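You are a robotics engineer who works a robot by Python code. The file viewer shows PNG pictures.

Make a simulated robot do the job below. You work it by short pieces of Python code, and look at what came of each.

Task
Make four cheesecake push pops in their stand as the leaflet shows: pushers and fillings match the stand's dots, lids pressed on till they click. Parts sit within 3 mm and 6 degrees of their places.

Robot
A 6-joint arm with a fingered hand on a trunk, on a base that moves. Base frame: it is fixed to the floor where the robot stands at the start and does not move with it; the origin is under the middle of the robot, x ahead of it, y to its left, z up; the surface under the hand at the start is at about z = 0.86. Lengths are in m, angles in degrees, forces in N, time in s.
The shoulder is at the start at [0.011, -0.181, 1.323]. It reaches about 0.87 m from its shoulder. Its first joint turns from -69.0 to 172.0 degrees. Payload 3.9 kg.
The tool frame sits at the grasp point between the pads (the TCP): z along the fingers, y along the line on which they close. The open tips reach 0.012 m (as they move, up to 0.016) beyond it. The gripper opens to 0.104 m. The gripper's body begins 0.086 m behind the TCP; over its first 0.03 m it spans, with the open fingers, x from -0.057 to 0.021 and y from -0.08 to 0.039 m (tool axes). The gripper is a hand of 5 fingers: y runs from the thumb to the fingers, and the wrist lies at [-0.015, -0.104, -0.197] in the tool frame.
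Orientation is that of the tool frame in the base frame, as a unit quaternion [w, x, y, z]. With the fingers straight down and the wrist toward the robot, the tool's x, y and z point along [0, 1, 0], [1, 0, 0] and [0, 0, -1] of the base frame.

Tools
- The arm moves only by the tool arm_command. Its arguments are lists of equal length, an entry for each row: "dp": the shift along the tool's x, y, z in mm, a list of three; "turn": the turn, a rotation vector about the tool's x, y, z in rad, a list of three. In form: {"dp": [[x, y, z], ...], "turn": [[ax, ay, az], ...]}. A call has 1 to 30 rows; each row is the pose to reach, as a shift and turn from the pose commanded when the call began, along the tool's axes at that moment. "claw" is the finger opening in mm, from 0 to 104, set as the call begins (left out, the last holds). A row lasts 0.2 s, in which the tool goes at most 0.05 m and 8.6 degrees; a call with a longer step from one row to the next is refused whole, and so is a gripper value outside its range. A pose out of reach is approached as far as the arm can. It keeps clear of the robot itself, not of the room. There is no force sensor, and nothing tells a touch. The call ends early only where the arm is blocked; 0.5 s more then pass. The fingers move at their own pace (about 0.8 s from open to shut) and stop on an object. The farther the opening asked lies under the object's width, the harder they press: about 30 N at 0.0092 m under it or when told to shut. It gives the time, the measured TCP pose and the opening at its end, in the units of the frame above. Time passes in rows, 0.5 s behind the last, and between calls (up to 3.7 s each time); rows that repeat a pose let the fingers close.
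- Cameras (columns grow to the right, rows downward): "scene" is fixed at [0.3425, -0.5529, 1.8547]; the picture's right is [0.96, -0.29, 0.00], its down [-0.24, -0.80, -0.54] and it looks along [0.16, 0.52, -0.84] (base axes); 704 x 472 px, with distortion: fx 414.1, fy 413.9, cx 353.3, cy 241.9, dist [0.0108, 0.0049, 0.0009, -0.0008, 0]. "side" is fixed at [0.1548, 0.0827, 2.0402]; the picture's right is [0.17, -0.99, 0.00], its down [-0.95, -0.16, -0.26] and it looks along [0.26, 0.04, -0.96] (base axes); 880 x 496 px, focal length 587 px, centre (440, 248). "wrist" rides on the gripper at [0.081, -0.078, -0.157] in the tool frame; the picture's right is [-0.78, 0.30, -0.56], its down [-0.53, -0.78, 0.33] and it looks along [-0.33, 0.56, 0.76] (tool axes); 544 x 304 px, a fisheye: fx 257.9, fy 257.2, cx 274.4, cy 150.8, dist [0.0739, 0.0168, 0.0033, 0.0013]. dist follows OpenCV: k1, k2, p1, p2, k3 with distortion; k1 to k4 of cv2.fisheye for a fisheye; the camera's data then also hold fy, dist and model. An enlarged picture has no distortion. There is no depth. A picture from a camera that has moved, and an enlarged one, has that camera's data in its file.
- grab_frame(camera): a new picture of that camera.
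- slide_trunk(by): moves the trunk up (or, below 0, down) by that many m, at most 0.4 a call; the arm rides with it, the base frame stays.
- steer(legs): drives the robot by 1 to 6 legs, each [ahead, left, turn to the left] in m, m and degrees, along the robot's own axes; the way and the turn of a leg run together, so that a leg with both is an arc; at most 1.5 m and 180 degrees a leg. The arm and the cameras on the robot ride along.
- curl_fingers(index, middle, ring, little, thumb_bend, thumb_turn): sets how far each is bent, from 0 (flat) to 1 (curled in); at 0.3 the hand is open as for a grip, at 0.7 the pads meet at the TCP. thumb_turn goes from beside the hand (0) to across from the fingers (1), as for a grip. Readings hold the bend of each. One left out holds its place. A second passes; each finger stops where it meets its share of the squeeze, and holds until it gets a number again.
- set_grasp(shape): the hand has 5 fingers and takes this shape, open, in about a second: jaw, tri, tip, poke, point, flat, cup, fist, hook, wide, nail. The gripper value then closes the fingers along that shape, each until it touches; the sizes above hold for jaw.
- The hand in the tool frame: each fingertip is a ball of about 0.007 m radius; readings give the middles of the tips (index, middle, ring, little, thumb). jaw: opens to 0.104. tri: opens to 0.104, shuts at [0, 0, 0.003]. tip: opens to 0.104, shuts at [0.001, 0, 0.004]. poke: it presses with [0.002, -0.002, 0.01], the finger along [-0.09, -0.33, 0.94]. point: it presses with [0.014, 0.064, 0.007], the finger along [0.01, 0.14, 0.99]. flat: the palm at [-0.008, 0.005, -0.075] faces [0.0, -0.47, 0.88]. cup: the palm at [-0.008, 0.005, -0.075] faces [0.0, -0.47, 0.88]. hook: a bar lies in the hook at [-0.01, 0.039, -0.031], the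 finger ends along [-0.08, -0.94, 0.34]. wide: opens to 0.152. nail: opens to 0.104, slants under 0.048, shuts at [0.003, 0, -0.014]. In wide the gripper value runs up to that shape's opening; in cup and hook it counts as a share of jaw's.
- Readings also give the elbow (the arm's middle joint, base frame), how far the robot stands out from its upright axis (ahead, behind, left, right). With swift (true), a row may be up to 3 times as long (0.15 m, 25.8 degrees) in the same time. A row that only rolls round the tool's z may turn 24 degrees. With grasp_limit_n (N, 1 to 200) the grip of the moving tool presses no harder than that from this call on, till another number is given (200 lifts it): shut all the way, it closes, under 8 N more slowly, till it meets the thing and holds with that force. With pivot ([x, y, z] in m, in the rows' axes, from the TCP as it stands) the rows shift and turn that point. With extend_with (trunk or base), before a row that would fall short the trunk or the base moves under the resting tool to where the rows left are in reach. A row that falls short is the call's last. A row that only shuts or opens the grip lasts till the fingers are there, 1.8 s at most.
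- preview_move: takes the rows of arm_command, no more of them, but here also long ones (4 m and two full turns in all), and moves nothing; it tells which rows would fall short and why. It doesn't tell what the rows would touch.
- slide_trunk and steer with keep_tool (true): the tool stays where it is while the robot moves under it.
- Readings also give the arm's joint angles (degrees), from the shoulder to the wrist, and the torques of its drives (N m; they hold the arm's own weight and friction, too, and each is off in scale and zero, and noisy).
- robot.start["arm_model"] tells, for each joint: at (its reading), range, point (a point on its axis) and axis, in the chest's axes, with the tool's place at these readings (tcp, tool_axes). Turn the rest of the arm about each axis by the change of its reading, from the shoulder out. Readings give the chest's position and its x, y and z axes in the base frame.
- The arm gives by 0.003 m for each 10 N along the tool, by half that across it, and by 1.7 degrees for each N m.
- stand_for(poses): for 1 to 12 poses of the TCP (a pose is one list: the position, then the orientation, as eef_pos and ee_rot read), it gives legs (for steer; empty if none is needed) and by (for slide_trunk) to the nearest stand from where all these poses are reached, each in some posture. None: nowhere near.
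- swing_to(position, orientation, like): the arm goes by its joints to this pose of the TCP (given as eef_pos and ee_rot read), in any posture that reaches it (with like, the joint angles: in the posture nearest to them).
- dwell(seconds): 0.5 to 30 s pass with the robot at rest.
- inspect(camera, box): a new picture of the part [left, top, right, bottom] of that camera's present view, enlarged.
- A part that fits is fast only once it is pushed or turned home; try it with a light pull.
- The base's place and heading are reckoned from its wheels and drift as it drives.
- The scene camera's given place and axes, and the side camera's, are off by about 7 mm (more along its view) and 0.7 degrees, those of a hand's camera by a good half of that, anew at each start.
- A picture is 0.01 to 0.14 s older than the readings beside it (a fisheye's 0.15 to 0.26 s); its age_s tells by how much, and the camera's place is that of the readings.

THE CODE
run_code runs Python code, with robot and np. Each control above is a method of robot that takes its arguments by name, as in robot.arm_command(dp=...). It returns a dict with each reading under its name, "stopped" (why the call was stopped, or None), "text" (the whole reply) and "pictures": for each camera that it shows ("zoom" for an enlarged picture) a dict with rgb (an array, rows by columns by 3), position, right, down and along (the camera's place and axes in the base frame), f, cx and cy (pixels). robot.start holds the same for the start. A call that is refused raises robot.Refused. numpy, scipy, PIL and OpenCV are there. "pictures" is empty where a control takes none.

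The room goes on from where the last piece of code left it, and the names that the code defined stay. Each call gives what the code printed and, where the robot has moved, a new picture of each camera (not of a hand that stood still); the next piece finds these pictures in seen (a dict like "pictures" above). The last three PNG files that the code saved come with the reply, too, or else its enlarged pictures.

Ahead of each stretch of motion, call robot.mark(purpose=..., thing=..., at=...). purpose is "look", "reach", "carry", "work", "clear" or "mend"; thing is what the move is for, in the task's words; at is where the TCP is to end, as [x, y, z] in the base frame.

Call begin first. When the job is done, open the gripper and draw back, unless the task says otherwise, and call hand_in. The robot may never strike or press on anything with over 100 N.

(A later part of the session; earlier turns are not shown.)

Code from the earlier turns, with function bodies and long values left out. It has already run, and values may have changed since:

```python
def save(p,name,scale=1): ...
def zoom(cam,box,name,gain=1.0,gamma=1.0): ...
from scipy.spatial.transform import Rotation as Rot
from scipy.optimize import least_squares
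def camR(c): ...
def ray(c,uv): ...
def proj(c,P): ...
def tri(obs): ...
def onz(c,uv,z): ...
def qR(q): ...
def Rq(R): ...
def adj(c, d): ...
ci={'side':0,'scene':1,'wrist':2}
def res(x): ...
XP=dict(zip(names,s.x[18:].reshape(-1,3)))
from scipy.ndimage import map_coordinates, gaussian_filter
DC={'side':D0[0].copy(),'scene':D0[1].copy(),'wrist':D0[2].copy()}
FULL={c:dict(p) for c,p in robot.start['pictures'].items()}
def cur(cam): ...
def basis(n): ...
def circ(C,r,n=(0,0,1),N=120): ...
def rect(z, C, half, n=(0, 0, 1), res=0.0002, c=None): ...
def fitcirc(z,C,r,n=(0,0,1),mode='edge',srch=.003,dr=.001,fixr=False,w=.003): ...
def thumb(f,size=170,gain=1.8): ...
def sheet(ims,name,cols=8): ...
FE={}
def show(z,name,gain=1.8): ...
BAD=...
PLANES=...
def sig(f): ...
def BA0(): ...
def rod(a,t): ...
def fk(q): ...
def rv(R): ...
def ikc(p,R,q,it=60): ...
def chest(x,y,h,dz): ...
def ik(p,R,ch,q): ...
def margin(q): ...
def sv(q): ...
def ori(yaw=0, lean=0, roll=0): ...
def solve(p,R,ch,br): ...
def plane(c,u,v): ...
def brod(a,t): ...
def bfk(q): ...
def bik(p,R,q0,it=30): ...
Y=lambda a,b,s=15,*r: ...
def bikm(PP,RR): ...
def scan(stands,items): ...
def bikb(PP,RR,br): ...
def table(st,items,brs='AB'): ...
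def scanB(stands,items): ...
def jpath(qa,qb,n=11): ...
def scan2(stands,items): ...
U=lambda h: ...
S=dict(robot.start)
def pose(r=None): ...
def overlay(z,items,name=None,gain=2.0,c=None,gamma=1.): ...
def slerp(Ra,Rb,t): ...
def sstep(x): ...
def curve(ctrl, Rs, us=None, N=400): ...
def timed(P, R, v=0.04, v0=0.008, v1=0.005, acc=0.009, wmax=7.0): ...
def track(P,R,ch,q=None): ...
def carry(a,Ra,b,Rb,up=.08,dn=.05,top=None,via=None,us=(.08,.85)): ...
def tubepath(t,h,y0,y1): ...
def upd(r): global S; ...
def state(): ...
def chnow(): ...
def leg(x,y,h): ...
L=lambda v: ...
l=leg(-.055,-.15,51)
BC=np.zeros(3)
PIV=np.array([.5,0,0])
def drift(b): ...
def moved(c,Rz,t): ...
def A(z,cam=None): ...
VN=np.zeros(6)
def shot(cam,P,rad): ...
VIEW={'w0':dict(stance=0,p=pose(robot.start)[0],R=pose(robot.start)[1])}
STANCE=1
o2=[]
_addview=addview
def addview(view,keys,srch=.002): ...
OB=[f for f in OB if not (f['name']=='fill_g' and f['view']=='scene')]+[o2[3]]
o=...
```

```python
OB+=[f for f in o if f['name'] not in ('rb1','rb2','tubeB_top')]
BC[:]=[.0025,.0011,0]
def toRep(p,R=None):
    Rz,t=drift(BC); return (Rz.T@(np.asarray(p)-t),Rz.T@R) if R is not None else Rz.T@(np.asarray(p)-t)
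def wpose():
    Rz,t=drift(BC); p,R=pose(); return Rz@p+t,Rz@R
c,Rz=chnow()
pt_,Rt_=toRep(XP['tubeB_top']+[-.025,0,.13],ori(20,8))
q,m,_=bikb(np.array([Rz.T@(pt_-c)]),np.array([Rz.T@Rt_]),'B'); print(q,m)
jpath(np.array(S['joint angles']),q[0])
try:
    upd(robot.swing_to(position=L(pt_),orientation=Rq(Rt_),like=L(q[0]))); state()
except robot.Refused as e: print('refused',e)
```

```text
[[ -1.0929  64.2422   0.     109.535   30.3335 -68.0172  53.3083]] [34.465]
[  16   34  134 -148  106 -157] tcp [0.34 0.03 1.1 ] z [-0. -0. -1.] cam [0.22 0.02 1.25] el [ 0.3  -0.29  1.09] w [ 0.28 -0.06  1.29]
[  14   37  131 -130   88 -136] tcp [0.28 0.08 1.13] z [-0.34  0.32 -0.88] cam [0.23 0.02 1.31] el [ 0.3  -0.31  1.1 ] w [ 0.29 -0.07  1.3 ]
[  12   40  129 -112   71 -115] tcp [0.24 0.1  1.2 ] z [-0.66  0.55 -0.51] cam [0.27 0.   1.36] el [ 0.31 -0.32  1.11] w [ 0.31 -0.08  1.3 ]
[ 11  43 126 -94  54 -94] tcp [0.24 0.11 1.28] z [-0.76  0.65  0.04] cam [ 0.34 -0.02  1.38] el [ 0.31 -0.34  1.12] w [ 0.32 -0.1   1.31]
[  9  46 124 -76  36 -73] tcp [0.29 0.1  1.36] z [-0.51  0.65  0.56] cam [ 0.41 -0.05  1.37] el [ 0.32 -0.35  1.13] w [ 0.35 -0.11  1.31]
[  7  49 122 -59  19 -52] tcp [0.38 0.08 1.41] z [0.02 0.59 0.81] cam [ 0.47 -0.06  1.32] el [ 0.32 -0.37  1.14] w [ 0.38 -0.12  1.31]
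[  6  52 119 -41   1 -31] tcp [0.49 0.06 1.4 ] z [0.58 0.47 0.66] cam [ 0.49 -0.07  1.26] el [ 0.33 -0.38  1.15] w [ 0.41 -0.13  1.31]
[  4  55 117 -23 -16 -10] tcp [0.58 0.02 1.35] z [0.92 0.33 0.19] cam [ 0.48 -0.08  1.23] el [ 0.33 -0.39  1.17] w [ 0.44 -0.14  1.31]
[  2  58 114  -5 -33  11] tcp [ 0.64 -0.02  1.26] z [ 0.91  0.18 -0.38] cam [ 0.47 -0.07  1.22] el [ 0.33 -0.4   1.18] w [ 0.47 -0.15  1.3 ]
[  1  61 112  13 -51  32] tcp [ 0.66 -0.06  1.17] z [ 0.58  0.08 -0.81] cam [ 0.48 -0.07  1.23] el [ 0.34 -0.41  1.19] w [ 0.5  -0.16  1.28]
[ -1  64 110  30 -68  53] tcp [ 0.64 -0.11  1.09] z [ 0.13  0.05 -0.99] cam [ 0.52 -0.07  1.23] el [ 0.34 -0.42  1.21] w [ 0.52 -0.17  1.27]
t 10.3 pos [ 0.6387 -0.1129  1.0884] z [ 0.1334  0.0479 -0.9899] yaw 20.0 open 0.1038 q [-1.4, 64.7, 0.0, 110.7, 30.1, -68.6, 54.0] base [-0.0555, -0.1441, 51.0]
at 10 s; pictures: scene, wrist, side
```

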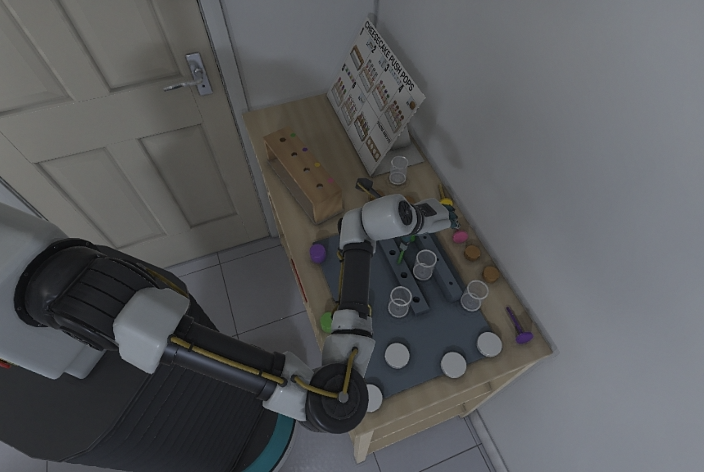

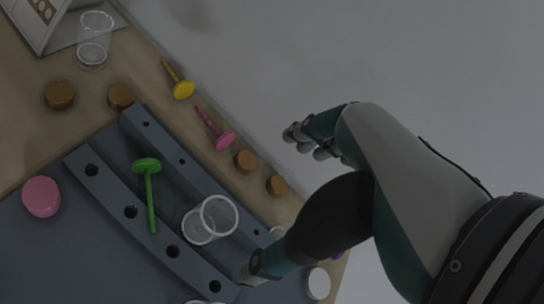

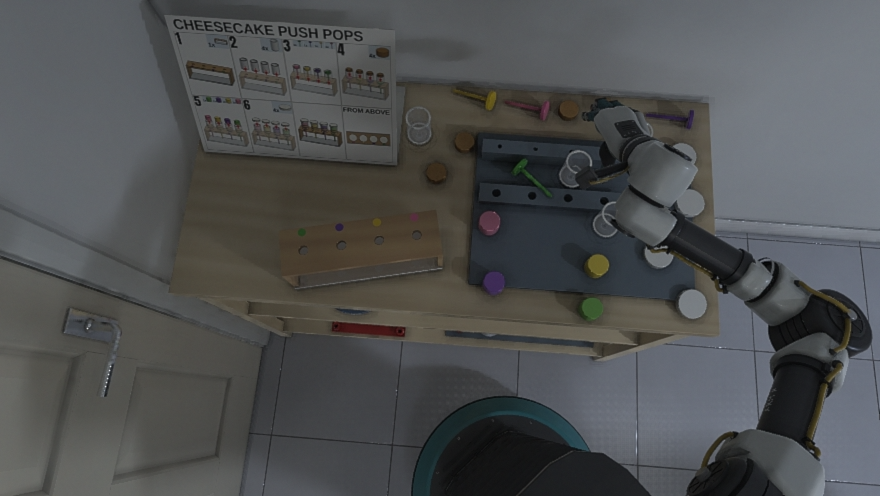

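```python
CMD=(pt_.copy(),Rt_.copy())
upd(robot.set_grasp(shape='tri')); print(S['fingertips'],S['bend'],S['opening']); state()
o=addview('w2',['rs1','rs2','rs4','rb1','rb2','rb3','rb4','tubeB_top','tubeB_bot','tubeD_top','tubeD_bot','crust1','crust2','crust3','crust4','fill_p'],srch=.005)
for f in o: print(f['name'],1000*(f['C']-XP[f['name']]))
o2=[]
for cam,k in (('side','lid4'),('side','fill_g')):
    z=shot(cam,XP[k],.05); f=fitcirc(z,XP[k],FE[k][0],dr=.0004); f['name']=k; f['view']=cam; o2.append(f)
sheet([thumb(f,gain=2.) for f in o+o2],'a.png')
```

```text
[[0.0079, 0.0576, 0.0023], [-0.0094, 0.0588, 0.004], [-0.0254, -0.0073, -0.0514], [-0.0363, -0.0091, -0.0549], [0.0012, -0.0591, 0.0024]] [0.31, 0.3, 0.93, 0.92, 0.3, 0.97] 0.1022
t 11.2 pos [ 0.6388 -0.1131  1.0882] z [ 0.1334  0.0479 -0.9899] yaw 20.0 open 0.1022 q [-1.4, 64.7, 0.0, 110.7, 30.1, -68.6, 54.0] base [-0.0555, -0.1441, 51.0]
rs1 [4.0543 2.303  0.    ]
rs2 [3.8653 2.1018 0.    ]
rs4 [3.4045 1.8966 0.    ]
rb1 [3.8101 2.4204 0.    ]
rb2 [3.6906 2.271  0.    ]
rb3 [3.5454 2.1572 0.    ]
rb4 [3.3378 2.1569 0.    ]
tubeB_top [3.5255 1.9072 0.    ]
tubeB_bot [3.557  2.1065 0.    ]
tubeD_top [4.5334 3.1362 0.    ]
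tubeD_bot [4.6681 3.0582 0.    ]
crust1 [4.1943 3.0707 0.    ]
crust2 [4.3413 2.6589 0.    ]
crust3 [3.941  1.9001 0.    ]
crust4 [3.8066 1.9541 0.    ]
fill_p [3.6429 2.5247 0.    ]
at 11 s; pictures: scene, wrist, side, a.png
```

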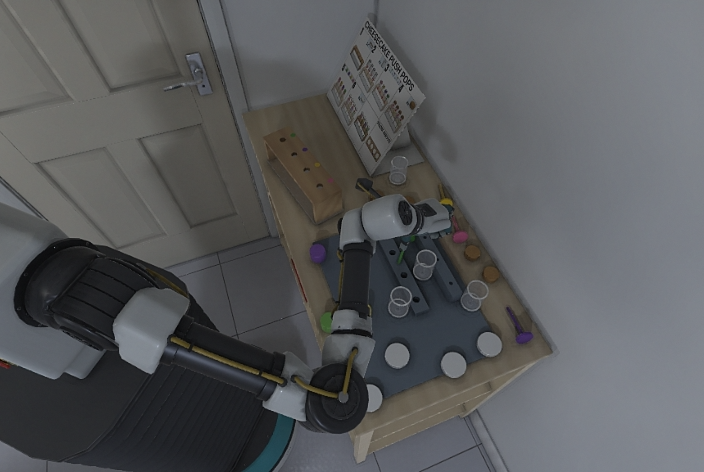

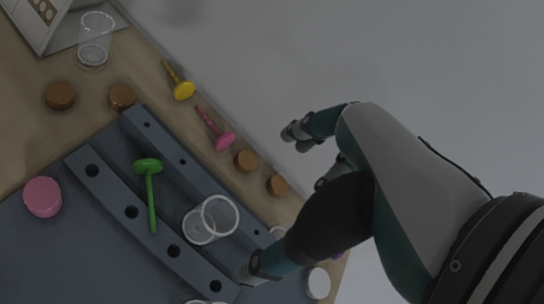

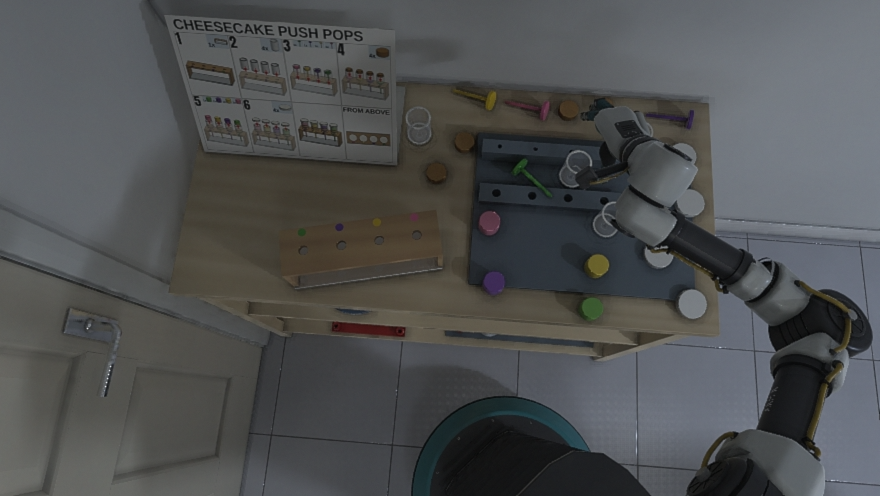

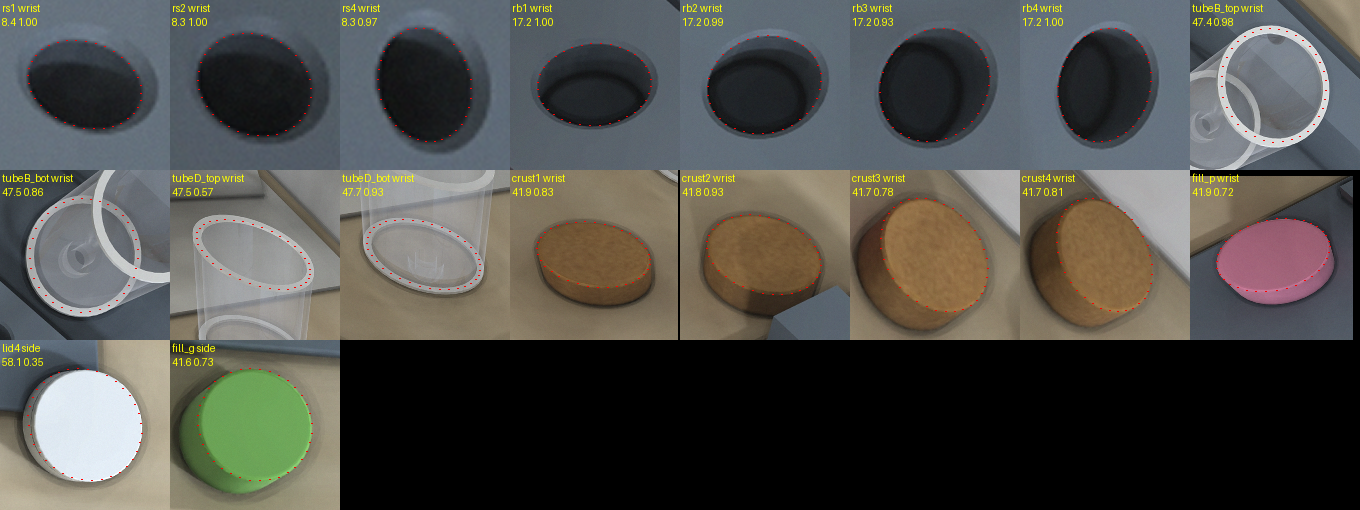

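```python
OB+=[f for f in o if f['name']!='tubeD_top']
OB=[f for f in OB if not (f['name']=='fill_g' and f['view']=='side')]+[o2[1]]; BAD.discard(('fill_g','side'))
BCS={0:np.zeros(3),1:BC.copy()}; VNS={}
EXTRA=[]
def BA(verbose=True):
    global BC
    ob=[f for f in OB if f['name']!='lid4']
    nm=sorted({f['name'] for f in ob}); ix={k:i for i,k in enumerate(nm)}
    vs=['side','scene']+sorted({f['view'] for f in ob}-{'side','scene'}); vi={v:i for i,v in enumerate(vs)}
    sts=sorted({VIEW[v]['stance'] for v in vs[2:]}); base={}
    for f in ob: base.setdefault(f['view'],{k:f['z'][k] for k in ('position','right','down','along')})
    oi=np.array([ix[f['name']] for f in ob]); ov=np.array([vi[f['view']] for f in ob]); sg=np.array([sig(f) for f in ob])
    d=np.array([[(f['uv'][0]-f['z']['cx'])/f['z']['f'],(f['uv'][1]-f['z']['cy'])/f['z']['f'],1] for f in ob]); d/=np.linalg.norm(d,axis=1)[:,None]
    E=np.array([basis(x)[:2] for x in d]); nv=len(vs)-2; ns=len(sts)
    def un(x): return x[:18].reshape(3,6),x[18:18+3*ns].reshape(-1,3),x[18+3*ns:18+3*ns+6*nv].reshape(-1,6),x[18+3*ns+6*nv:].reshape(-1,3)
    def res(x):
        D,B,V,X=un(x); C=[adj(base['side'],D[0]),adj(base['scene'],D[1])]
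        for j,v in enumerate(vs[2:]): C.append(adj(moved(adj(base[v],D[2]),*drift(B[sts.index(VIEW[v]['stance'])])),V[j]))
        Pc=np.array([c['position'] for c in C]); Rc=np.array([camR(c) for c in C])
        q=np.einsum('nij,nj->ni',Rc[ov],X[oi]-Pc[ov]); r=list((np.einsum('nij,nj->ni',E,q)/sg[:,None]).ravel())
        r+=list((D/np.array([[.005,.005,.008,.008,.008,.008]]*2+[[.003,.003,.004,.004,.004,.004]])).ravel())
        r+=list((V/[.0005,.0005,.0005,.0015,.0015,.0015]).ravel())
        for s_,b in zip(sts,B): r+=list(b/([.0003,.0003,.0005] if s_==0 else [.008,.008,.01]))
        for ks in PLANES:
            z=X[[ix[k] for k in ks],2]; r+=list((z-z.mean())/.0001)
        r.append((X[ix['dot_g'],2]-X[ix['h_g'],2]-.001)/.0005)
        for t in 'ABCD': r+=list((X[ix['tube%s_top'%t],:2]-X[ix['tube%s_bot'%t],:2])/.0003)
        for e in EXTRA: r+=list(e(D,dict(zip(sts,B)),dict(zip(vs,C)),dict(zip(nm,X))))
        return np.array(r)
    x0=np.r_[DC['side'],DC['scene'],DC['wrist'],np.ravel([BCS.get(s_,BC) for s_ in sts]),np.ravel([VNS.get(v,np.zeros(6)) for v in vs[2:]]),np.array([XP[k] for k in nm]).ravel()]
    s=least_squares(res,x0,loss='soft_l1',f_scale=1.5,x_scale=.001,max_nfev=30)
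    D,B,V,X=un(s.x); sd=un(np.sqrt(np.diag(np.linalg.inv(s.jac.T@s.jac))))
    for c in DC: DC[c]=D[ci[c]].copy()
    for s_,b in zip(sts,B): BCS[s_]=b.copy()
    if STANCE in BCS: BC=BCS[STANCE].copy()
    for v,x in zip(vs[2:],V): VNS[v]=x.copy()
    for k,P in zip(nm,X): XP[k]=P.copy()
    if verbose:
        print('rms',np.sqrt(np.mean(s.fun**2)));print('cams',D*1000);print('sd wrist',sd[0][2]*1000);print('drift',B*1000);print('view noise',V[-6:]*1000)
    return s
s=BA()
for k in ['h_g','h_p','dot_g','tubeA_top','tubeA_bot','tubeB_top','tubeB_bot','tubeC_top','tubeD_top','tubeD_bot','crust1','rb1','rs1','fill_p','fill_g','lid1']: print(k,XP[k])
p,R=wpose(); tips=p+np.array(S['fingertips'])@R.T
ims=[]
for P in (tips[0],tips[4]):
    z=shot('wrist',P,.03); ims.append(overlay(z,[('ball',t,.007) for t in tips],gain=2.5,gamma=.8,c=A({k:v for k,v in z.items() if k!='vn'})).resize((470,470)))
for cam,P in (('side',tips[0]),('scene',tips[1]),('scene',tips[4]),('side',tips[4])):
    z=shot(cam,P,.04); im=overlay(z,[('ball',t,.007) for t in tips],gain=2.,gamma=.8); w,h=im.size; ims.append(im.crop((w//2-235,h//2-235,w//2+235,h//2+235)))
sheet(ims,'b.png',3)
```

```text
rms 0.4490901807196082
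cams [[  1.0704  -2.4184   4.9493   1.2795   0.6617   5.4845]
 [  2.705    2.7061 -10.8505 -11.577   -2.5508 -10.7193]
 [  0.6087   1.1152  -1.562    0.4188  -4.6513  -1.4428]]
sd wrist [2.2265 2.0696 3.1169 1.9902 1.8226 2.3274]
drift [[-0.0144  0.018  -0.029 ]
 [-0.3986  0.0223  1.1279]]
view noise [[ 0.0289 -0.0437 -0.1521  0.0086 -0.769   0.5116]
 [ 0.0018 -0.0825  0.1398  1.2931  0.6224  0.5452]
 [-0.0141  0.1592 -0.0121 -1.2179 -0.3951 -1.4623]]
h_g [0.4006 0.3831 0.9711]
h_p [0.4645 0.1782 0.9711]
dot_g [0.4343 0.3936 0.9722]
tubeA_top [ 0.5723 -0.1935  0.9571]
tubeA_bot [ 0.5723 -0.1935  0.8868]
tubeB_top [ 0.6693 -0.1134  0.9571]
tubeB_bot [ 0.6693 -0.1134  0.887 ]
tubeC_top [ 0.756  -0.2288  0.9572]
tubeD_top [0.718  0.2198 0.9477]
tubeD_bot [0.7179 0.2197 0.8793]
crust1 [0.6335 0.169  0.8825]
rb1 [0.6047 0.0378 0.8885]
rs1 [0.6988 0.0457 0.9124]
fill_p [0.5365 0.043  0.9053]
fill_g [ 0.3945 -0.1804  0.898 ]
lid1 [ 0.7534 -0.3418  0.8862]
at 11 s; pictures: b.png
```

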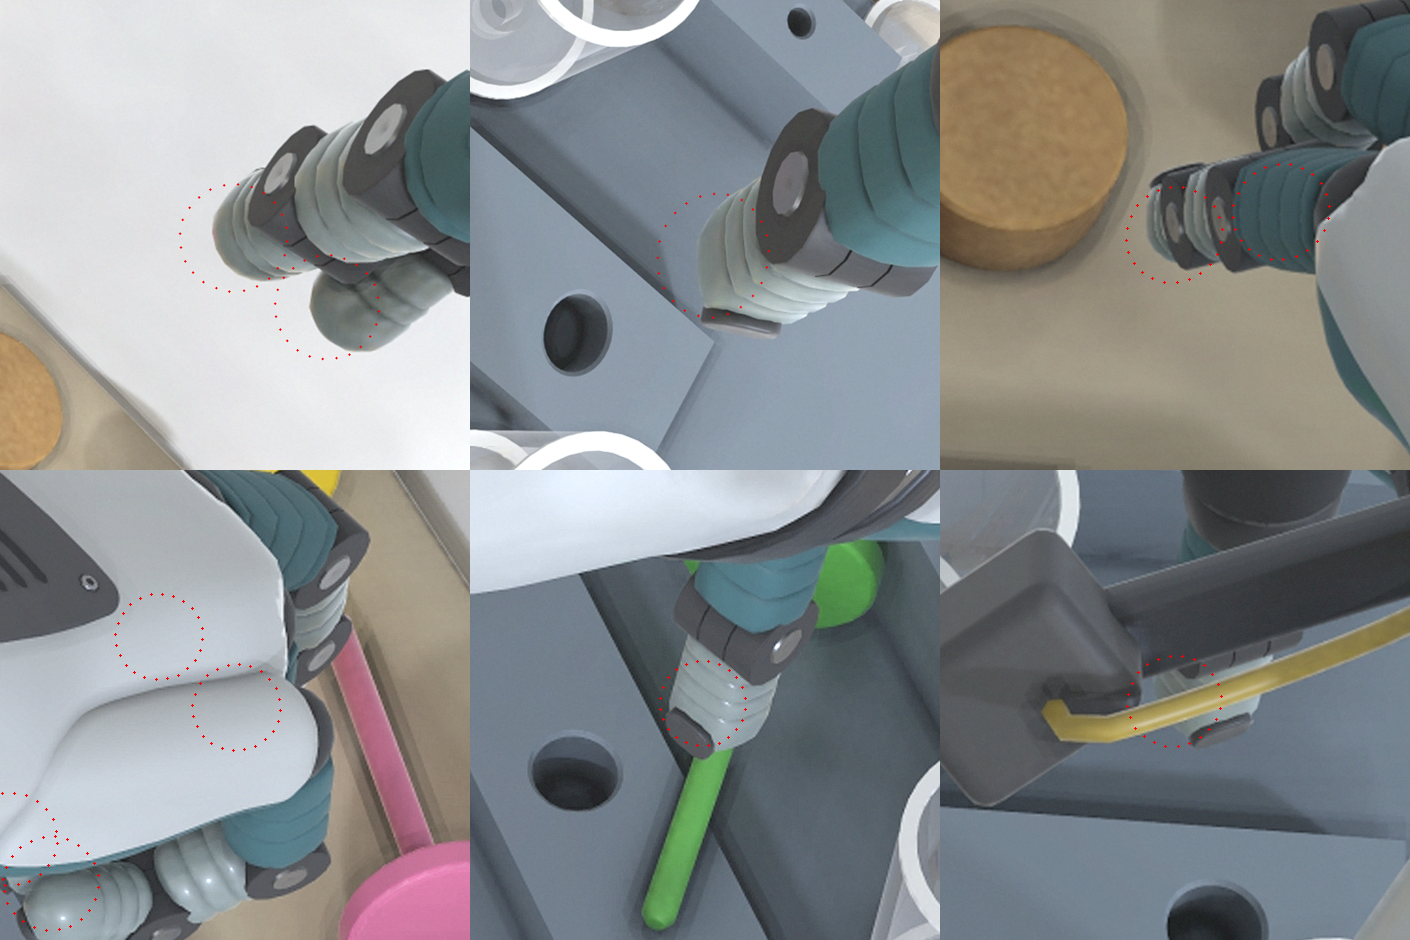

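```python
TIPOB=[]
p_r,R_r=pose(); tipsR=p_r+np.array(S['fingertips'])@R_r.T
def tipob(cam,i,du,scale):
    # du: offset seen on the overlay in px, scale: px per m at the tip
    F={k:v for k,v in FULL[cam].items() if k in('position','right','down','along')}
    c=adj(F,DC[cam]); P=tipsR[i].copy()
    if cam!='wrist': Rz,t=drift(BC); P=Rz@P+t
    q=camR(c)@(P-c['position']); q=q+np.array([du[0],du[1],0])/scale
    TIPOB.append((cam,F,tipsR[i].copy(),STANCE,q/np.linalg.norm(q)))
tipob('wrist',0,(25,-2),7700); tipob('wrist',1,(27,1),7400); tipob('wrist',4,(32,8),8100)
tipob('side',0,(15,-6),6700); tipob('side',4,(25,-2),6600); tipob('scene',4,(5,9),6100)
def tipres(D,B,C,X):
    r=[]
    for cam,F,P,st,d in TIPOB:
        c=adj(F,D[ci[cam]])
        if cam!='wrist': Rz,t=drift(B[st]); P=Rz@P+t
        r+=list(np.array(basis(d)[:2])@(camR(c)@(P-c['position']))/.0011)
    return r
EXTRA[:]=[tipres]
s=BA(); print(s.fun[-12:]*1.1)
for k in ['h_g','h_p','dot_g','tubeA_top','tubeB_top','tubeB_bot','tubeC_top','tubeD_top','crust1','rb1','rs1','fill_p','fill_g','lid1']: print(k,XP[k])
def run(P,R,claw=None,limit=None,hold=0,check=True,rel=False):
    # P,R: rows in the reckoned base frame. rel: rows count from the measured pose, else from the tracked command
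    global CMD
    P=list(P)+[P[-1]]*hold; R=list(R)+[R[-1]]*hold; P=np.array(P); R=np.array(R)
    if check:
        Q,m,dq=track(P,R,chnow(),np.array(S['joint angles'],float)); print('rows',len(P),'margin %.1f step %.1f'%(m,dq))
        if m<.5 or dq>22: raise RuntimeError('path not good')
    for i in range(0,len(P),30):
        p0,R0=CMD; kw={}
        if claw is not None: kw['claw']=float(claw)
        if limit is not None: kw['grasp_limit_n']=float(limit)
        dp=(P[i:i+30]-p0)@R0*1000; tn=Rot.from_matrix(R0.T@R[i:i+30]).as_rotvec()
        upd(robot.arm_command(dp=np.round(dp,2).tolist(),turn=np.round(tn,5).tolist(),**kw))
        if S['stopped']: CMD=pose(); print(S['text'][:400]); break
        CMD=(P[i:i+30][-1].copy(),R[i:i+30][-1].copy())
    p,Rm=pose(); print('off mm',1000*(p-CMD[0]),'deg',np.degrees(rv(Rm@CMD[1].T))); state()
def go(ctrl,Rs,us=None,claw=None,limit=None,hold=0,dry=False,**kw):
    # ctrl, Rs: in the map's frame, after the present command
    P,R=timed(*curve([CMD[0]]+[toRep(c) for c in ctrl],[CMD[1]]+[toRep([0,0,0],r)[1] for r in Rs],us),**kw)
    if dry:
        Q,m,dq=track(P,R,chnow(),np.array(S['joint angles'],float)); print('rows',len(P),'margin %.1f step %.1f'%(m,dq),np.round(Q[-1])); return P,R,Q
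    run(P,R,claw,limit,hold)
g=XP['tubeB_top']-U(.014)
robot.mark(purpose='reach',thing='first tube',at=L(g))
go([g+[-.005,0,.08],g+U(.04),g],[ori(20)],us=(0,.6),claw=76,v=.025)
print(S['fingertips'],S['bend'])
```

```text
rms 0.4676321735340492
cams [[ -1.0344  -2.0048   5.2609   1.2531  -0.0253   3.7297]
 [  3.3772   2.2636  -9.4639 -11.5371  -3.5774 -12.2335]
 [ -2.3985   0.8807  -0.1974   1.5063  -5.5644  -2.8617]]
sd wrist [0.6358 0.6922 1.3629 1.7983 1.5651 1.9306]
drift [[-0.0154  0.0092 -0.0344]
 [ 0.4255  0.4641  0.6119]]
view noise [[ 0.0686 -0.0412 -0.177   0.0117 -0.6024  0.5708]
 [ 0.1208 -0.2714  0.2388  1.9373  0.9989  0.2165]
 [-0.0128  0.1064 -0.0444 -0.892  -0.5501 -1.5817]]
[-0.0412 -0.672   0.2854 -0.3624  1.0815 -0.0723 -0.8147 -0.0733  0.926   0.4954 -0.1678  1.304 ]
h_g [0.3999 0.3866 0.9679]
h_p [0.4644 0.1812 0.9679]
dot_g [0.4337 0.3972 0.969 ]
tubeA_top [ 0.5732 -0.1912  0.9538]
tubeB_top [ 0.6703 -0.1107  0.9538]
tubeB_bot [ 0.6702 -0.1107  0.8835]
tubeC_top [ 0.7573 -0.2262  0.9539]
tubeD_top [0.7185 0.2234 0.9445]
crust1 [0.6339 0.1723 0.8791]
rb1 [0.6052 0.0407 0.8851]
rs1 [0.6995 0.0489 0.909 ]
fill_p [0.5368 0.0459 0.9019]
fill_g [ 0.3949 -0.1783  0.8946]
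lid1 [ 0.755  -0.3395  0.8827]
rows 9 margin 35.5 step 5.5
off mm [-0.2022 -1.2853 -0.5463] deg [-0.0281  0.1597  0.0792]
t 14.2 pos [ 0.6696 -0.1126  0.9393] z [-0.0028 -0.0005 -1.    ] yaw 20.0 open 0.0784 q [12.0, 40.0, 0.0, 82.8, 21.8, -63.5, 29.4] base [-0.0555, -0.1441, 51.0]
[[0.0085, 0.0453, 0.0035], [-0.0084, 0.0451, 0.004], [-0.0246, -0.0062, -0.0552], [-0.0369, -0.0082, -0.0621], [-0.0003, -0.0452, 0.0031]] [0.41, 0.41, 0.95, 0.96, 0.39, 0.99]
at 14 s; pictures: scene, wrist, side
```

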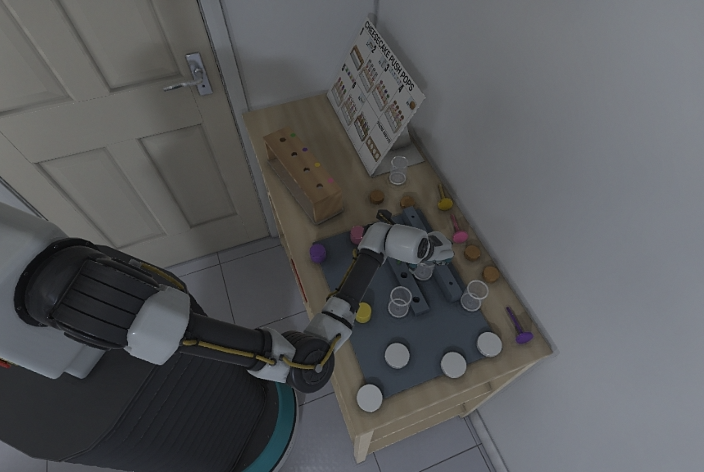

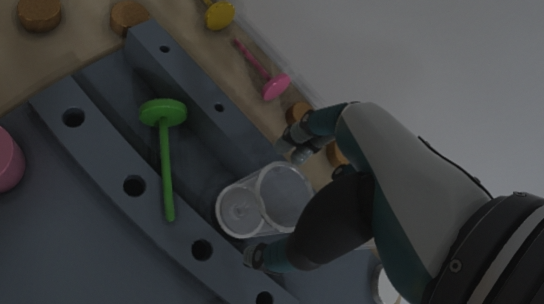

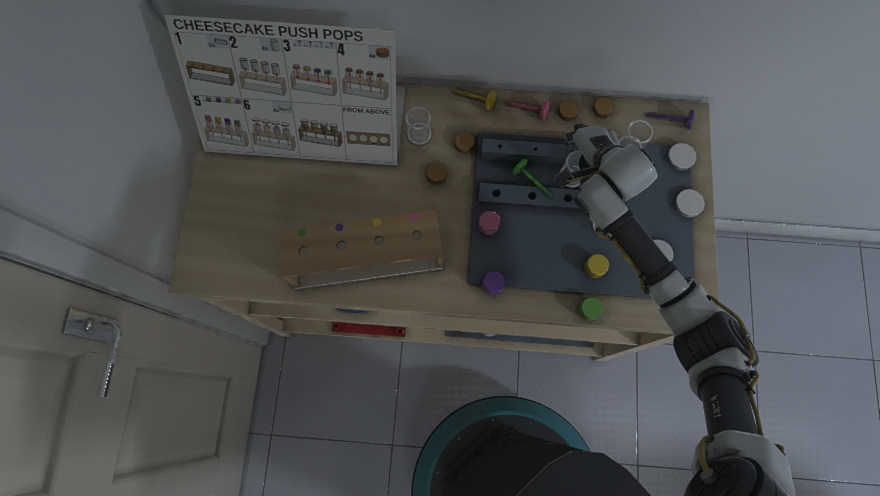

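```python
o=addview('w3',['rs1','rs2','rb1','rb2','rb3','rb4','tubeB_top','tubeB_bot','crust1','crust2'],srch=.003)
for f in o: print(f['name'],1000*(f['C']-XP[f['name']]),round(f['inl'],2))
OB+=[f for f in o if f['inl']>.55]
s=BA()
def intool(z,P):
    # a point measured in wrist picture z, in the tool's axes (free of the noise of the readings)
    q=camR(A(z))@(np.asarray(P)-A(z)['position']); c=adj(WT,DC['wrist']); return camR(c).T@q+c['position']
p,R=pose(); F=FULL['wrist']
WT=dict(position=R.T@(F['position']-p),right=R.T@F['right'],down=R.T@F['down'],along=R.T@F['along']); print(WT)
z=shot('wrist',XP['tubeB_top']-U(.02),.06); z['vn']=VNS['w3']
print('top',intool(z,XP['tubeB_top'])*1000,'bot',intool(z,XP['tubeB_bot'])*1000)
p,R=wpose(); tips=p+np.array(S['fingertips'])@R.T
overlay(z,[('ball',t,.007) for t in tips],'b.png',gain=2.5,gamma=.8,c=A({k:v for k,v in z.items() if k!='vn'}))
sheet([thumb(f,gain=2.) for f in o],'a.png')
```

```text
rs1 [-0.9012 -1.4378  0.    ] 1.0
rs2 [-0.9123 -1.3914  0.    ] 1.0
rb1 [-0.9039 -1.3082  0.    ] 1.0
rb2 [-0.9502 -1.3576  0.    ] 0.97
rb3 [-0.9785 -1.4322  0.    ] 0.93
rb4 [-1.0435 -1.5943  0.    ] 1.0
tubeB_top [-1.538  -0.7097  0.    ] 0.41
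tubeB_bot [-0.8424 -1.4557  0.    ] 0.76
crust1 [-0.8158 -1.474   0.    ] 0.83
crust2 [-0.88   -1.4908  0.    ] 0.74
rms 0.46555814025049763
cams [[ -1.4205  -2.6731   5.7941   1.0062   0.4974   4.6068]
 [  3.14     1.6903  -9.0804 -11.8348  -3.2487 -11.3278]
 [ -2.3338   0.5094  -0.3867   1.0311  -5.3387  -1.9869]]
sd wrist [0.6104 0.6762 1.3809 1.6795 1.4855 1.8281]
drift [[-0.0177  0.0055 -0.0272]
 [ 0.7608  0.5796  0.9631]]
view noise [[ 0.097  -0.044  -0.2104 -0.1152 -0.4716  0.3437]
 [ 0.195  -0.2014  0.2624  1.5202  1.2448  0.2996]
 [ 0.1138  0.4533 -0.254  -1.6675 -0.392  -1.8086]
 [-0.1734 -0.5964  0.2218  1.1344 -0.3239  0.3465]]
{'position': array([ 0.0819, -0.0769, -0.1583]), 'right': array([-0.7763,  0.294 , -0.5576]), 'down': array([-0.5337, -0.7774,  0.3329]), 'along': array([-0.3356,  0.5561,  0.7604])}
top [  0.4681  -0.6922 -15.176 ] bot [ 0.3929 -0.6067 55.0918]
at 14 s; pictures: b.png, a.png
```

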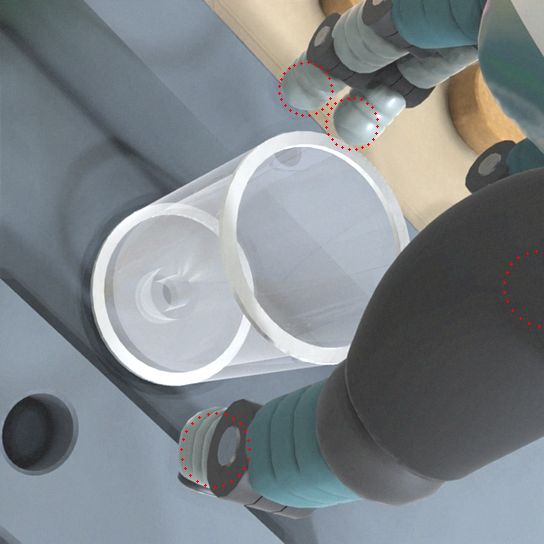

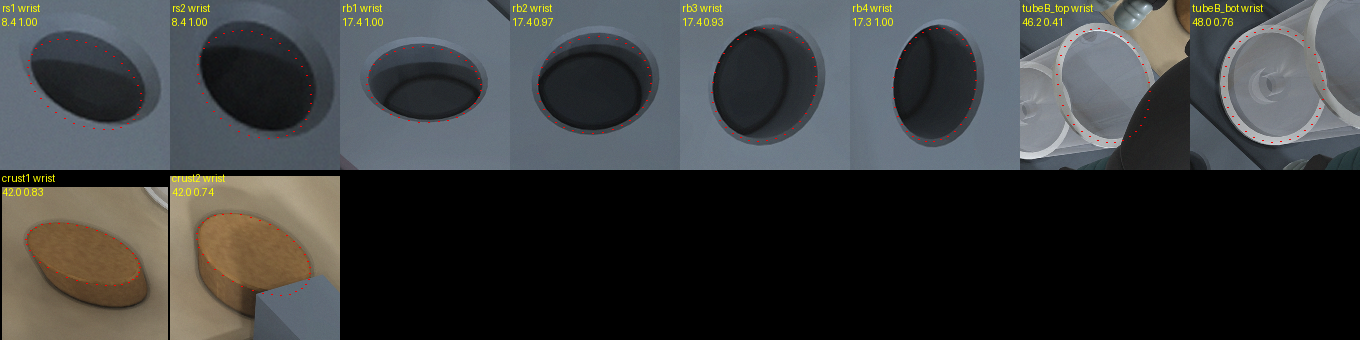

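```python
p,R=pose(robot.start); F=robot.start['pictures']['wrist']
WT=dict(position=R.T@(F['position']-p),right=R.T@F['right'],down=R.T@F['down'],along=R.T@F['along']); print(WT)
def rest(F=None):
    F=F or FULL['wrist']; R=Rot.from_matrix(camR(F).T@camR(WT)).as_matrix(); return F['position']-R@WT['position'],R
p,R=rest(); print('rest',p,1000*(p-CMD[0]),np.degrees(rv(R@CMD[1].T)))
r=robot.grab_frame(camera='wrist'); print(r.keys(), r.get('eef_pos'))
print('top',intool(z,XP['tubeB_top'])*1000,'bot',intool(z,XP['tubeB_bot'])*1000)
```

```text
{'position': array([ 0.0811, -0.0749, -0.1568]), 'right': array([-0.7781,  0.2945, -0.5548]), 'down': array([-0.5323, -0.778 ,  0.3337]), 'along': array([-0.3334,  0.555 ,  0.7621])}
rest [ 0.6678 -0.1128  0.9412] [-2.0097 -1.5283  1.3457] [-0.174   0.0312  0.0979]
dict_keys(['stopped', 'text', 'taken', 'pictures']) None
top [  0.0379   1.1096 -13.2955] bot [ 0.1869  1.1044 56.9719]
at 14 s; pictures: none, as the robot has not moved
```

```python
WTs=[]
for v in VIEW:
    F=[f for f in OB if f['view']==v][0]['z']; p,R=VIEW[v]['p'],VIEW[v]['R']
    print(v,R.T@(F['position']-p),R.T@F['right'],R.T@F['along']); WTs.append(camR(F)@R)
print('w2 cmd',Rt_.T@([f for f in OB if f['view']=='w2'][0]['z']['position']-pt_), Rt_.T@[f for f in OB if f['view']=='w2'][0]['z']['along'])
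print('w3 cmd',CMD[1].T@(FULL['wrist']['position']-CMD[0]),CMD[1].T@FULL['wrist']['along'])
for i in range(2): print(cur('wrist')['position'])
print(S['pictures']['wrist']['position'], S['eef_pos'])
P,R,ax,pt=fk(np.array(S['joint angles'])); c,Rz=chnow(); print(c+Rz@P)
```

```text
w0 [ 0.0811 -0.0749 -0.1568] [-0.7781  0.2945 -0.5548] [-0.3334  0.555   0.7621]
w1 [ 0.08   -0.0779 -0.1578] [-0.7769  0.2961 -0.5556] [-0.333   0.5556  0.7619]
w2 [ 0.0805 -0.0763 -0.1575] [-0.7758  0.2981 -0.5562] [-0.3318  0.5569  0.7615]
w3 [ 0.0819 -0.0769 -0.1583] [-0.7763  0.294  -0.5576] [-0.3356  0.5561  0.7604]
w2 cmd [ 0.0809 -0.0771 -0.157 ] [-0.3322  0.5589  0.7599]
w3 cmd [ 0.0806 -0.0772 -0.1581] [-0.3345  0.5544  0.7621]
[ 0.5697 -0.0619  1.0979]
[ 0.5697 -0.0619  1.0979]
Traceback (most recent call last):
  File "code32", line 9, in <module>
    print(S['pictures']['wrist']['position'], S['eef_pos'])
          ~~~~~~~~~~~~~^^^^^^^^^
KeyError: 'wrist'
at 14 s; pictures: none, as the robot has not moved
```

```python
Rw=Rot.from_matrix(np.array([Rot.from_matrix(w).as_matrix() for w in WTs])).mean().as_matrix()
WT=dict(position=np.array([.0808,-.0776,-.1574]),right=Rw[0],down=Rw[1],along=Rw[2]); print(WT)
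F2=[f for f in OB if f['view']=='w2'][0]['z']; p2,R2=rest(F2); print(1000*(p2-pt_))
TT={0:[.0083,.0580,.003],1:[-.0088,.0588,.004],4:[.0003,-.0593,.0023]}
TIPOB[:]=[(cam,F,p2+R2@TT[i],st,d) for (cam,F,P,st,d),i in zip(TIPOB,[0,1,4,0,4,4])]
s=BA(); print(s.fun[-12:]*1.1)
z['vn']=VNS['w3']; z['bc']=BC.copy()
print('top',intool(z,XP['tubeB_top'])*1000,'bot',intool(z,XP['tubeB_bot'])*1000)
def toolcam(z):
    c=dict(z); c.update(adj(WT,DC['wrist'])); return c
overlay(z,[('ball',t,.007) for t in np.array(S['fingertips'])[[0,1,4]]],'b.png',gain=2.5,gamma=.8,c=toolcam(z));
```

```text
{'position': array([ 0.0808, -0.0776, -0.1574]), 'right': array([-0.7768,  0.2957, -0.5561]), 'down': array([-0.5343, -0.7769,  0.3332]), 'along': array([-0.3335,  0.5559,  0.7614])}
[ 0.9829  0.5937 -0.008 ]
rms 0.4637040049882774
cams [[ -1.6878  -4.009    4.6132   1.1812   0.5811   4.6721]
 [  4.5191   1.3674 -10.2892 -11.7548  -3.0468 -11.3689]
 [ -1.9463  -0.5611   0.3299   1.1519  -5.1401  -1.9288]]
sd wrist [0.6063 0.6479 1.4036 1.6514 1.4889 1.8204]
drift [[-0.0247  0.0053 -0.0304]
 [ 1.1283  0.1296  1.0379]]
view noise [[ 0.1197 -0.0449 -0.2663 -0.0889 -0.5115  0.395 ]
 [ 0.2575 -0.063   0.1347  1.1272  1.4228  0.321 ]
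 [ 0.0799  0.4189 -0.1801 -1.7188 -0.358  -1.7474]
 [-0.1758 -0.6726  0.369   1.1741 -0.2466  0.4419]]
[ 0.7551 -0.499   0.9132 -0.0521  0.1022 -0.6954  0.3162  0.2616  0.0445  0.9109 -1.0329  0.7502]
top [ -0.4434   0.1376 -13.8069] bot [-0.3997  0.158  56.5734]
at 14 s; pictures: b.png
```

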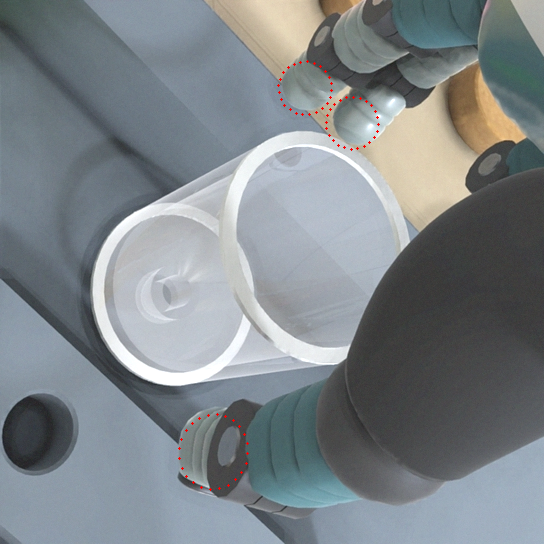

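```python
def grip(claw,limit=None,rows=1):
    kw={} if limit is None else dict(grasp_limit_n=float(limit))
    upd(robot.arm_command(dp=[[0,0,0]]*rows,turn=[[0,0,0]]*rows,claw=float(claw),**kw)); state(); print(S['fingertips'],S['bend'])
robot.mark(purpose='reach',thing='first tube',at=L(g))
grip(0,7)
cur('wrist'); z=shot('wrist',XP['tubeB_top']-U(.02),.06)
overlay(z,[('circ',XP['tubeB_top'],.0238),('circ',XP['tubeB_bot'],.0238)],'a.png',gain=2.5,gamma=.8);
```

```text
t 16.2 pos [ 0.6691 -0.1125  0.9395] z [-0.0016  0.0011 -1.    ] yaw 20.0 open 0.0435 q [12.0, 40.0, 0.0, 83.0, 21.7, -63.6, 29.6] base [-0.0555, -0.1441, 51.0]
[[0.0088, 0.0259, 0.0047], [-0.0093, 0.0262, 0.0032], [-0.0248, -0.0078, -0.0577], [-0.0359, -0.008, -0.064], [0.0006, -0.0336, 0.0036]] [0.55, 0.56, 0.96, 0.97, 0.52, 1.0]
at 16 s; pictures: scene, wrist, side, a.png
```

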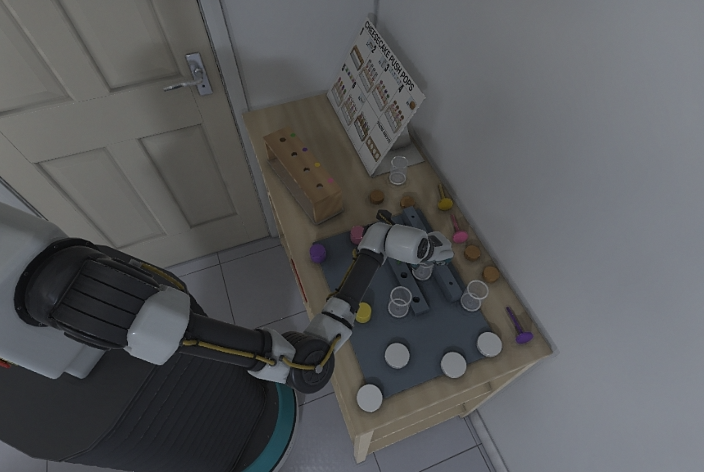

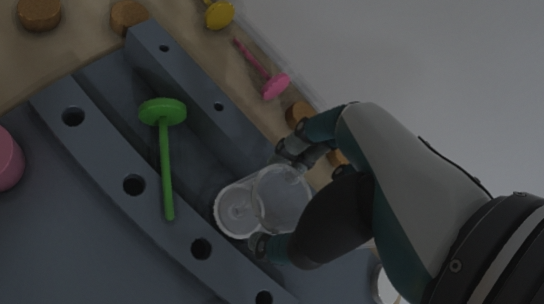

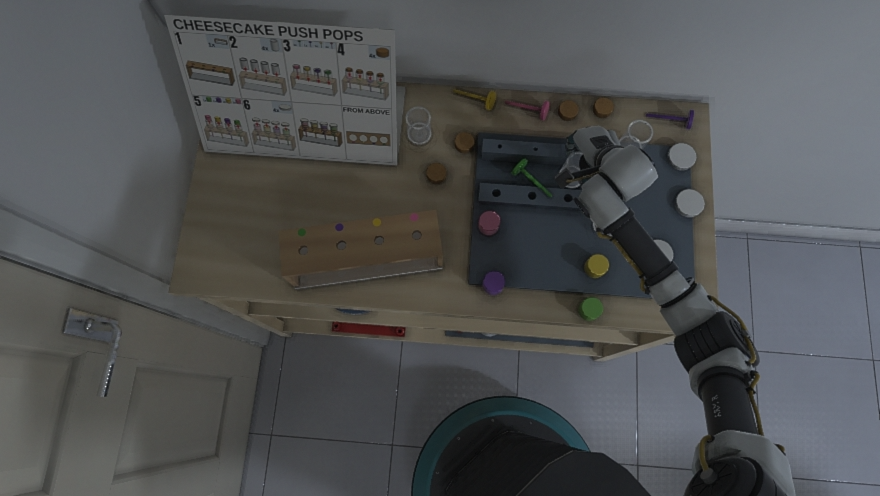

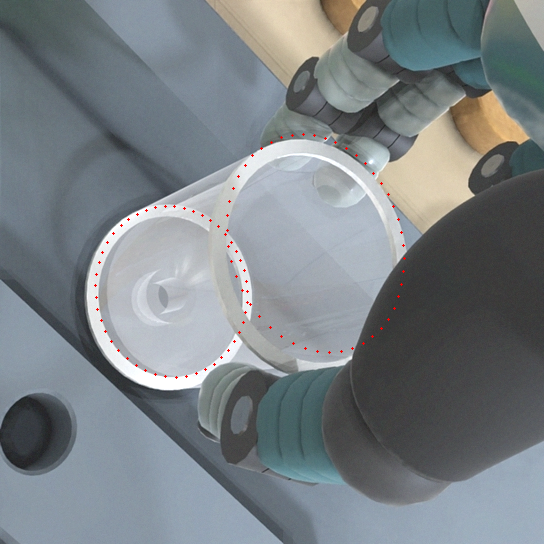

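```python
def gradim(z,sig=1.0):
    if 'G' not in z:
        Lg=np.log(gaussian_filter(z['rgb'].astype(np.float32),(sig,sig,0))+12); z['G']=np.gradient(Lg,axis=(0,1))
    return z['G']
def gprof(z,c,P,Nn,d):
    # edge strength along P+d*Nn (3D), for all points
    gy,gx=gradim(z); uv=proj(c,P[:,None,:]+d[None,:,None]*Nn[:,None,:]); t=uv[:,-1]-uv[:,0]; t/=np.linalg.norm(t,axis=1)[:,None]
    e=np.gradient(proj(c,P),axis=0); nn=np.c_[e[:,1],-e[:,0]]; nn/=np.linalg.norm(nn,axis=1)[:,None]+1e-9; nn*=np.sign((nn*t).sum(1))[:,None]
    co=[uv[...,1],uv[...,0]]
    g=np.stack([map_coordinates(gx[...,k],co,order=1)*nn[:,None,0]+map_coordinates(gy[...,k],co,order=1)*nn[:,None,1] for k in range(3)],-1)
    return np.linalg.norm(g,axis=-1),g.sum(-1)
def ringpts(z,c,C,n,r,srch,N=90,wr=(.003,.0052)):
    P=circ(C,r,n,N); Nn=(P-C)/r; d=np.arange(-srch-.003,srch+.00301,.0001); m,sg=gprof(z,c,P,Nn,d); m=np.sqrt(np.minimum(m,.25))
    W=d[None,:]-d[:,None]; mid=(d[None,:]+d[:,None])/2; ok=(W>=wr[0])&(W<=wr[1])&(np.abs(mid)<=srch)
    sc=np.where(ok,m[:,:,None]*m[:,None,:]*np.where((sg[:,:,None]>0)&(sg[:,None,:]<0),1,.5),0).reshape(N,-1); j=sc.argmax(1)
    return proj(c,P+mid.ravel()[j][:,None]*Nn),sc.max(1)
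def raysof(c,uv):
    d=np.c_[(uv[:,0]-c['cx'])/c['f'],(uv[:,1]-c['cy'])/c['f'],np.ones(len(uv))]@camR(c); return d/np.linalg.norm(d,axis=1)[:,None]
def radial(c,d,C,n,r):
    X=c['position']+d*(((C-c['position'])@n)/(d@n))[:,None]; return np.linalg.norm(X-C,axis=1)-r
TR=.02383; TH=.0703
def fittube(zc,B,n,srchs=(.004,.002,.001,.0006),fixn=False,rings=(0,1),prior=None):
    # zc: list of (picture, camera); B: middle of the lower ring, n: axis (up)
    B=np.array(B,float); n=np.array(n,float)
    for srch in srchs:
        ob=[]
        for z,c in zc:
            for k in rings:
                uv,w=ringpts(z,c,B+n*TH*k,n,TR,srch); u=w>.25*np.median(w); ob.append((c,raysof(c,uv[u]),k,uv[u]))
        a,b,_=basis(n)
        def un(x):
            m=n+a*x[3]+b*x[4]; return B+x[:3],m/np.linalg.norm(m)
        def f(x):
            C,m=un(x); return np.concatenate([radial(c,d,C+m*TH*k,m,TR) for c,d,k,_ in ob]+[x[3:]*(10 if fixn else .0005)]+([(C-prior[0])*prior[1]] if prior else []))
        o=least_squares(f,np.zeros(5),loss='cauchy',f_scale=max(.00012,srch/6),x_scale=[.001]*3+[.02]*2); B,n=un(o.x)
    return B,n,[round(float((np.abs(radial(c,d,B+n*TH*k,n,TR))<.00025).sum()/90),2) for c,d,k,_ in ob]
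def heldtube(B=(0,-.002,.056),n=(0,0,-1),name='a.png'):
    cur('wrist'); p,R=rest(); Rz,t=drift(BC); z=shot('wrist',Rz@(p+R@(np.array(B)+np.array(n)*.05))+t,.058); c=toolcam(z)
    B,n,inl=fittube([(z,c)],B,n); print('held: lower ring',B*1000,'tilt deg',np.degrees(n[:2]),'inliers',inl)
    overlay(z,[('circ',B,TR,n),('circ',B+n*TH,TR,n)],name,gain=2.2,gamma=.8,c=c); return B,n,z
z3=[f for f in o if f['name']=='tubeB_top'][0]['z']
print('before closing',fittube([(z3,toolcam(z3))],(0,0,.056),(0,0,-1)))
HB,Hn,z=heldtube()
```

```text
before closing (array([-0.0008,  0.0003,  0.0572]), array([ 0.0012, -0.0006, -1.    ]), [0.47, 0.53])
held: lower ring [ 0.6967 -0.7148 56.8512] tilt deg [ 0.2636 -2.0935] inliers [0.78, 0.47]
at 16 s; pictures: a.png
```

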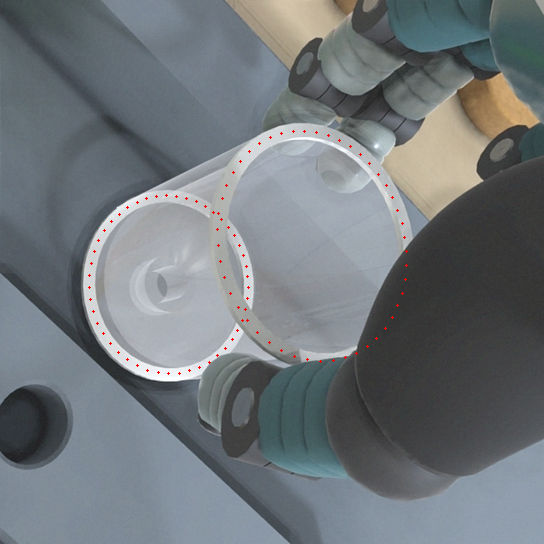

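```python
def align(a,b):
    a=np.array(a,float)/np.linalg.norm(a); b=np.array(b,float)/np.linalg.norm(b); v=np.cross(a,b); s=np.linalg.norm(v)
    return np.eye(3) if s<1e-9 else rod(v/s,np.arctan2(s,a@b))
def placepose(T,B,n,yaw):
    R=ori(yaw)@align(n,[0,0,-1]); return np.array(T)-R@B,R
def wcmd():
    Rz,t=drift(BC); return Rz@CMD[0]+t,Rz@CMD[1]
def carryto(b,Rb,up=.09,over=.04,via=None,us=(.1,.85),dry=False,**kw):
    a=wcmd()[0]; top=b[2]+over; h=(b-a)*[1,1,0]
    ctrl=[a+U(up*.55),a+U(up)+.08*h]+([] if via is None else list(via))+[np.r_[b[:2],top]-.15*h,b+U(over*.6),b]
    return go(ctrl,[Rb],us=us,dry=dry,**kw)
ZS=XP['dot_g'][2]; print(ZS,XP['h_g'])
b,Rb=placepose(np.r_[XP['h_g'][:2],ZS+.025],HB,Hn,70)
P,R,Q=carryto(b,Rb,up=.1,over=.035,dry=True); print(np.round(P,3))
dp=(P-CMD[0])@CMD[1]*1000; tn=Rot.from_matrix(CMD[1].T@R).as_rotvec()
print(robot.preview_move(dp=dp.tolist(),turn=tn.tolist())['text'])
```

```text
0.9692168458562032 [0.4021 0.3871 0.9681]
rows 20 margin 5.7 step 8.9 [ 64. -17.   0.  33.  -4. -63.  -5.]
[[ 0.67  -0.111  0.948]
 [ 0.669 -0.11   0.966]
 [ 0.666 -0.105  0.991]
 [ 0.657 -0.088  1.02 ]
 [ 0.64  -0.055  1.033]
 [ 0.622 -0.021  1.042]
 [ 0.603  0.014  1.048]
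 [ 0.585  0.049  1.053]
 [ 0.566  0.083  1.058]
 [ 0.548  0.118  1.063]
 [ 0.529  0.153  1.067]
 [ 0.51   0.188  1.07 ]
 [ 0.492  0.223  1.074]
 [ 0.473  0.258  1.077]
 [ 0.454  0.293  1.08 ]
 [ 0.436  0.328  1.081]
 [ 0.42   0.358  1.078]
 [ 0.409  0.378  1.07 ]
 [ 0.404  0.388  1.058]
 [ 0.403  0.389  1.051]]
every row is in reach
fingertips at the last pose, as now bent (base frame): [[0.404, 0.417, 1.046], [0.421, 0.41, 1.046], [0.425, 0.376, 1.109], [0.435, 0.372, 1.115], [0.392, 0.357, 1.049]]
at 16 s; pictures: scene, wrist, side
```

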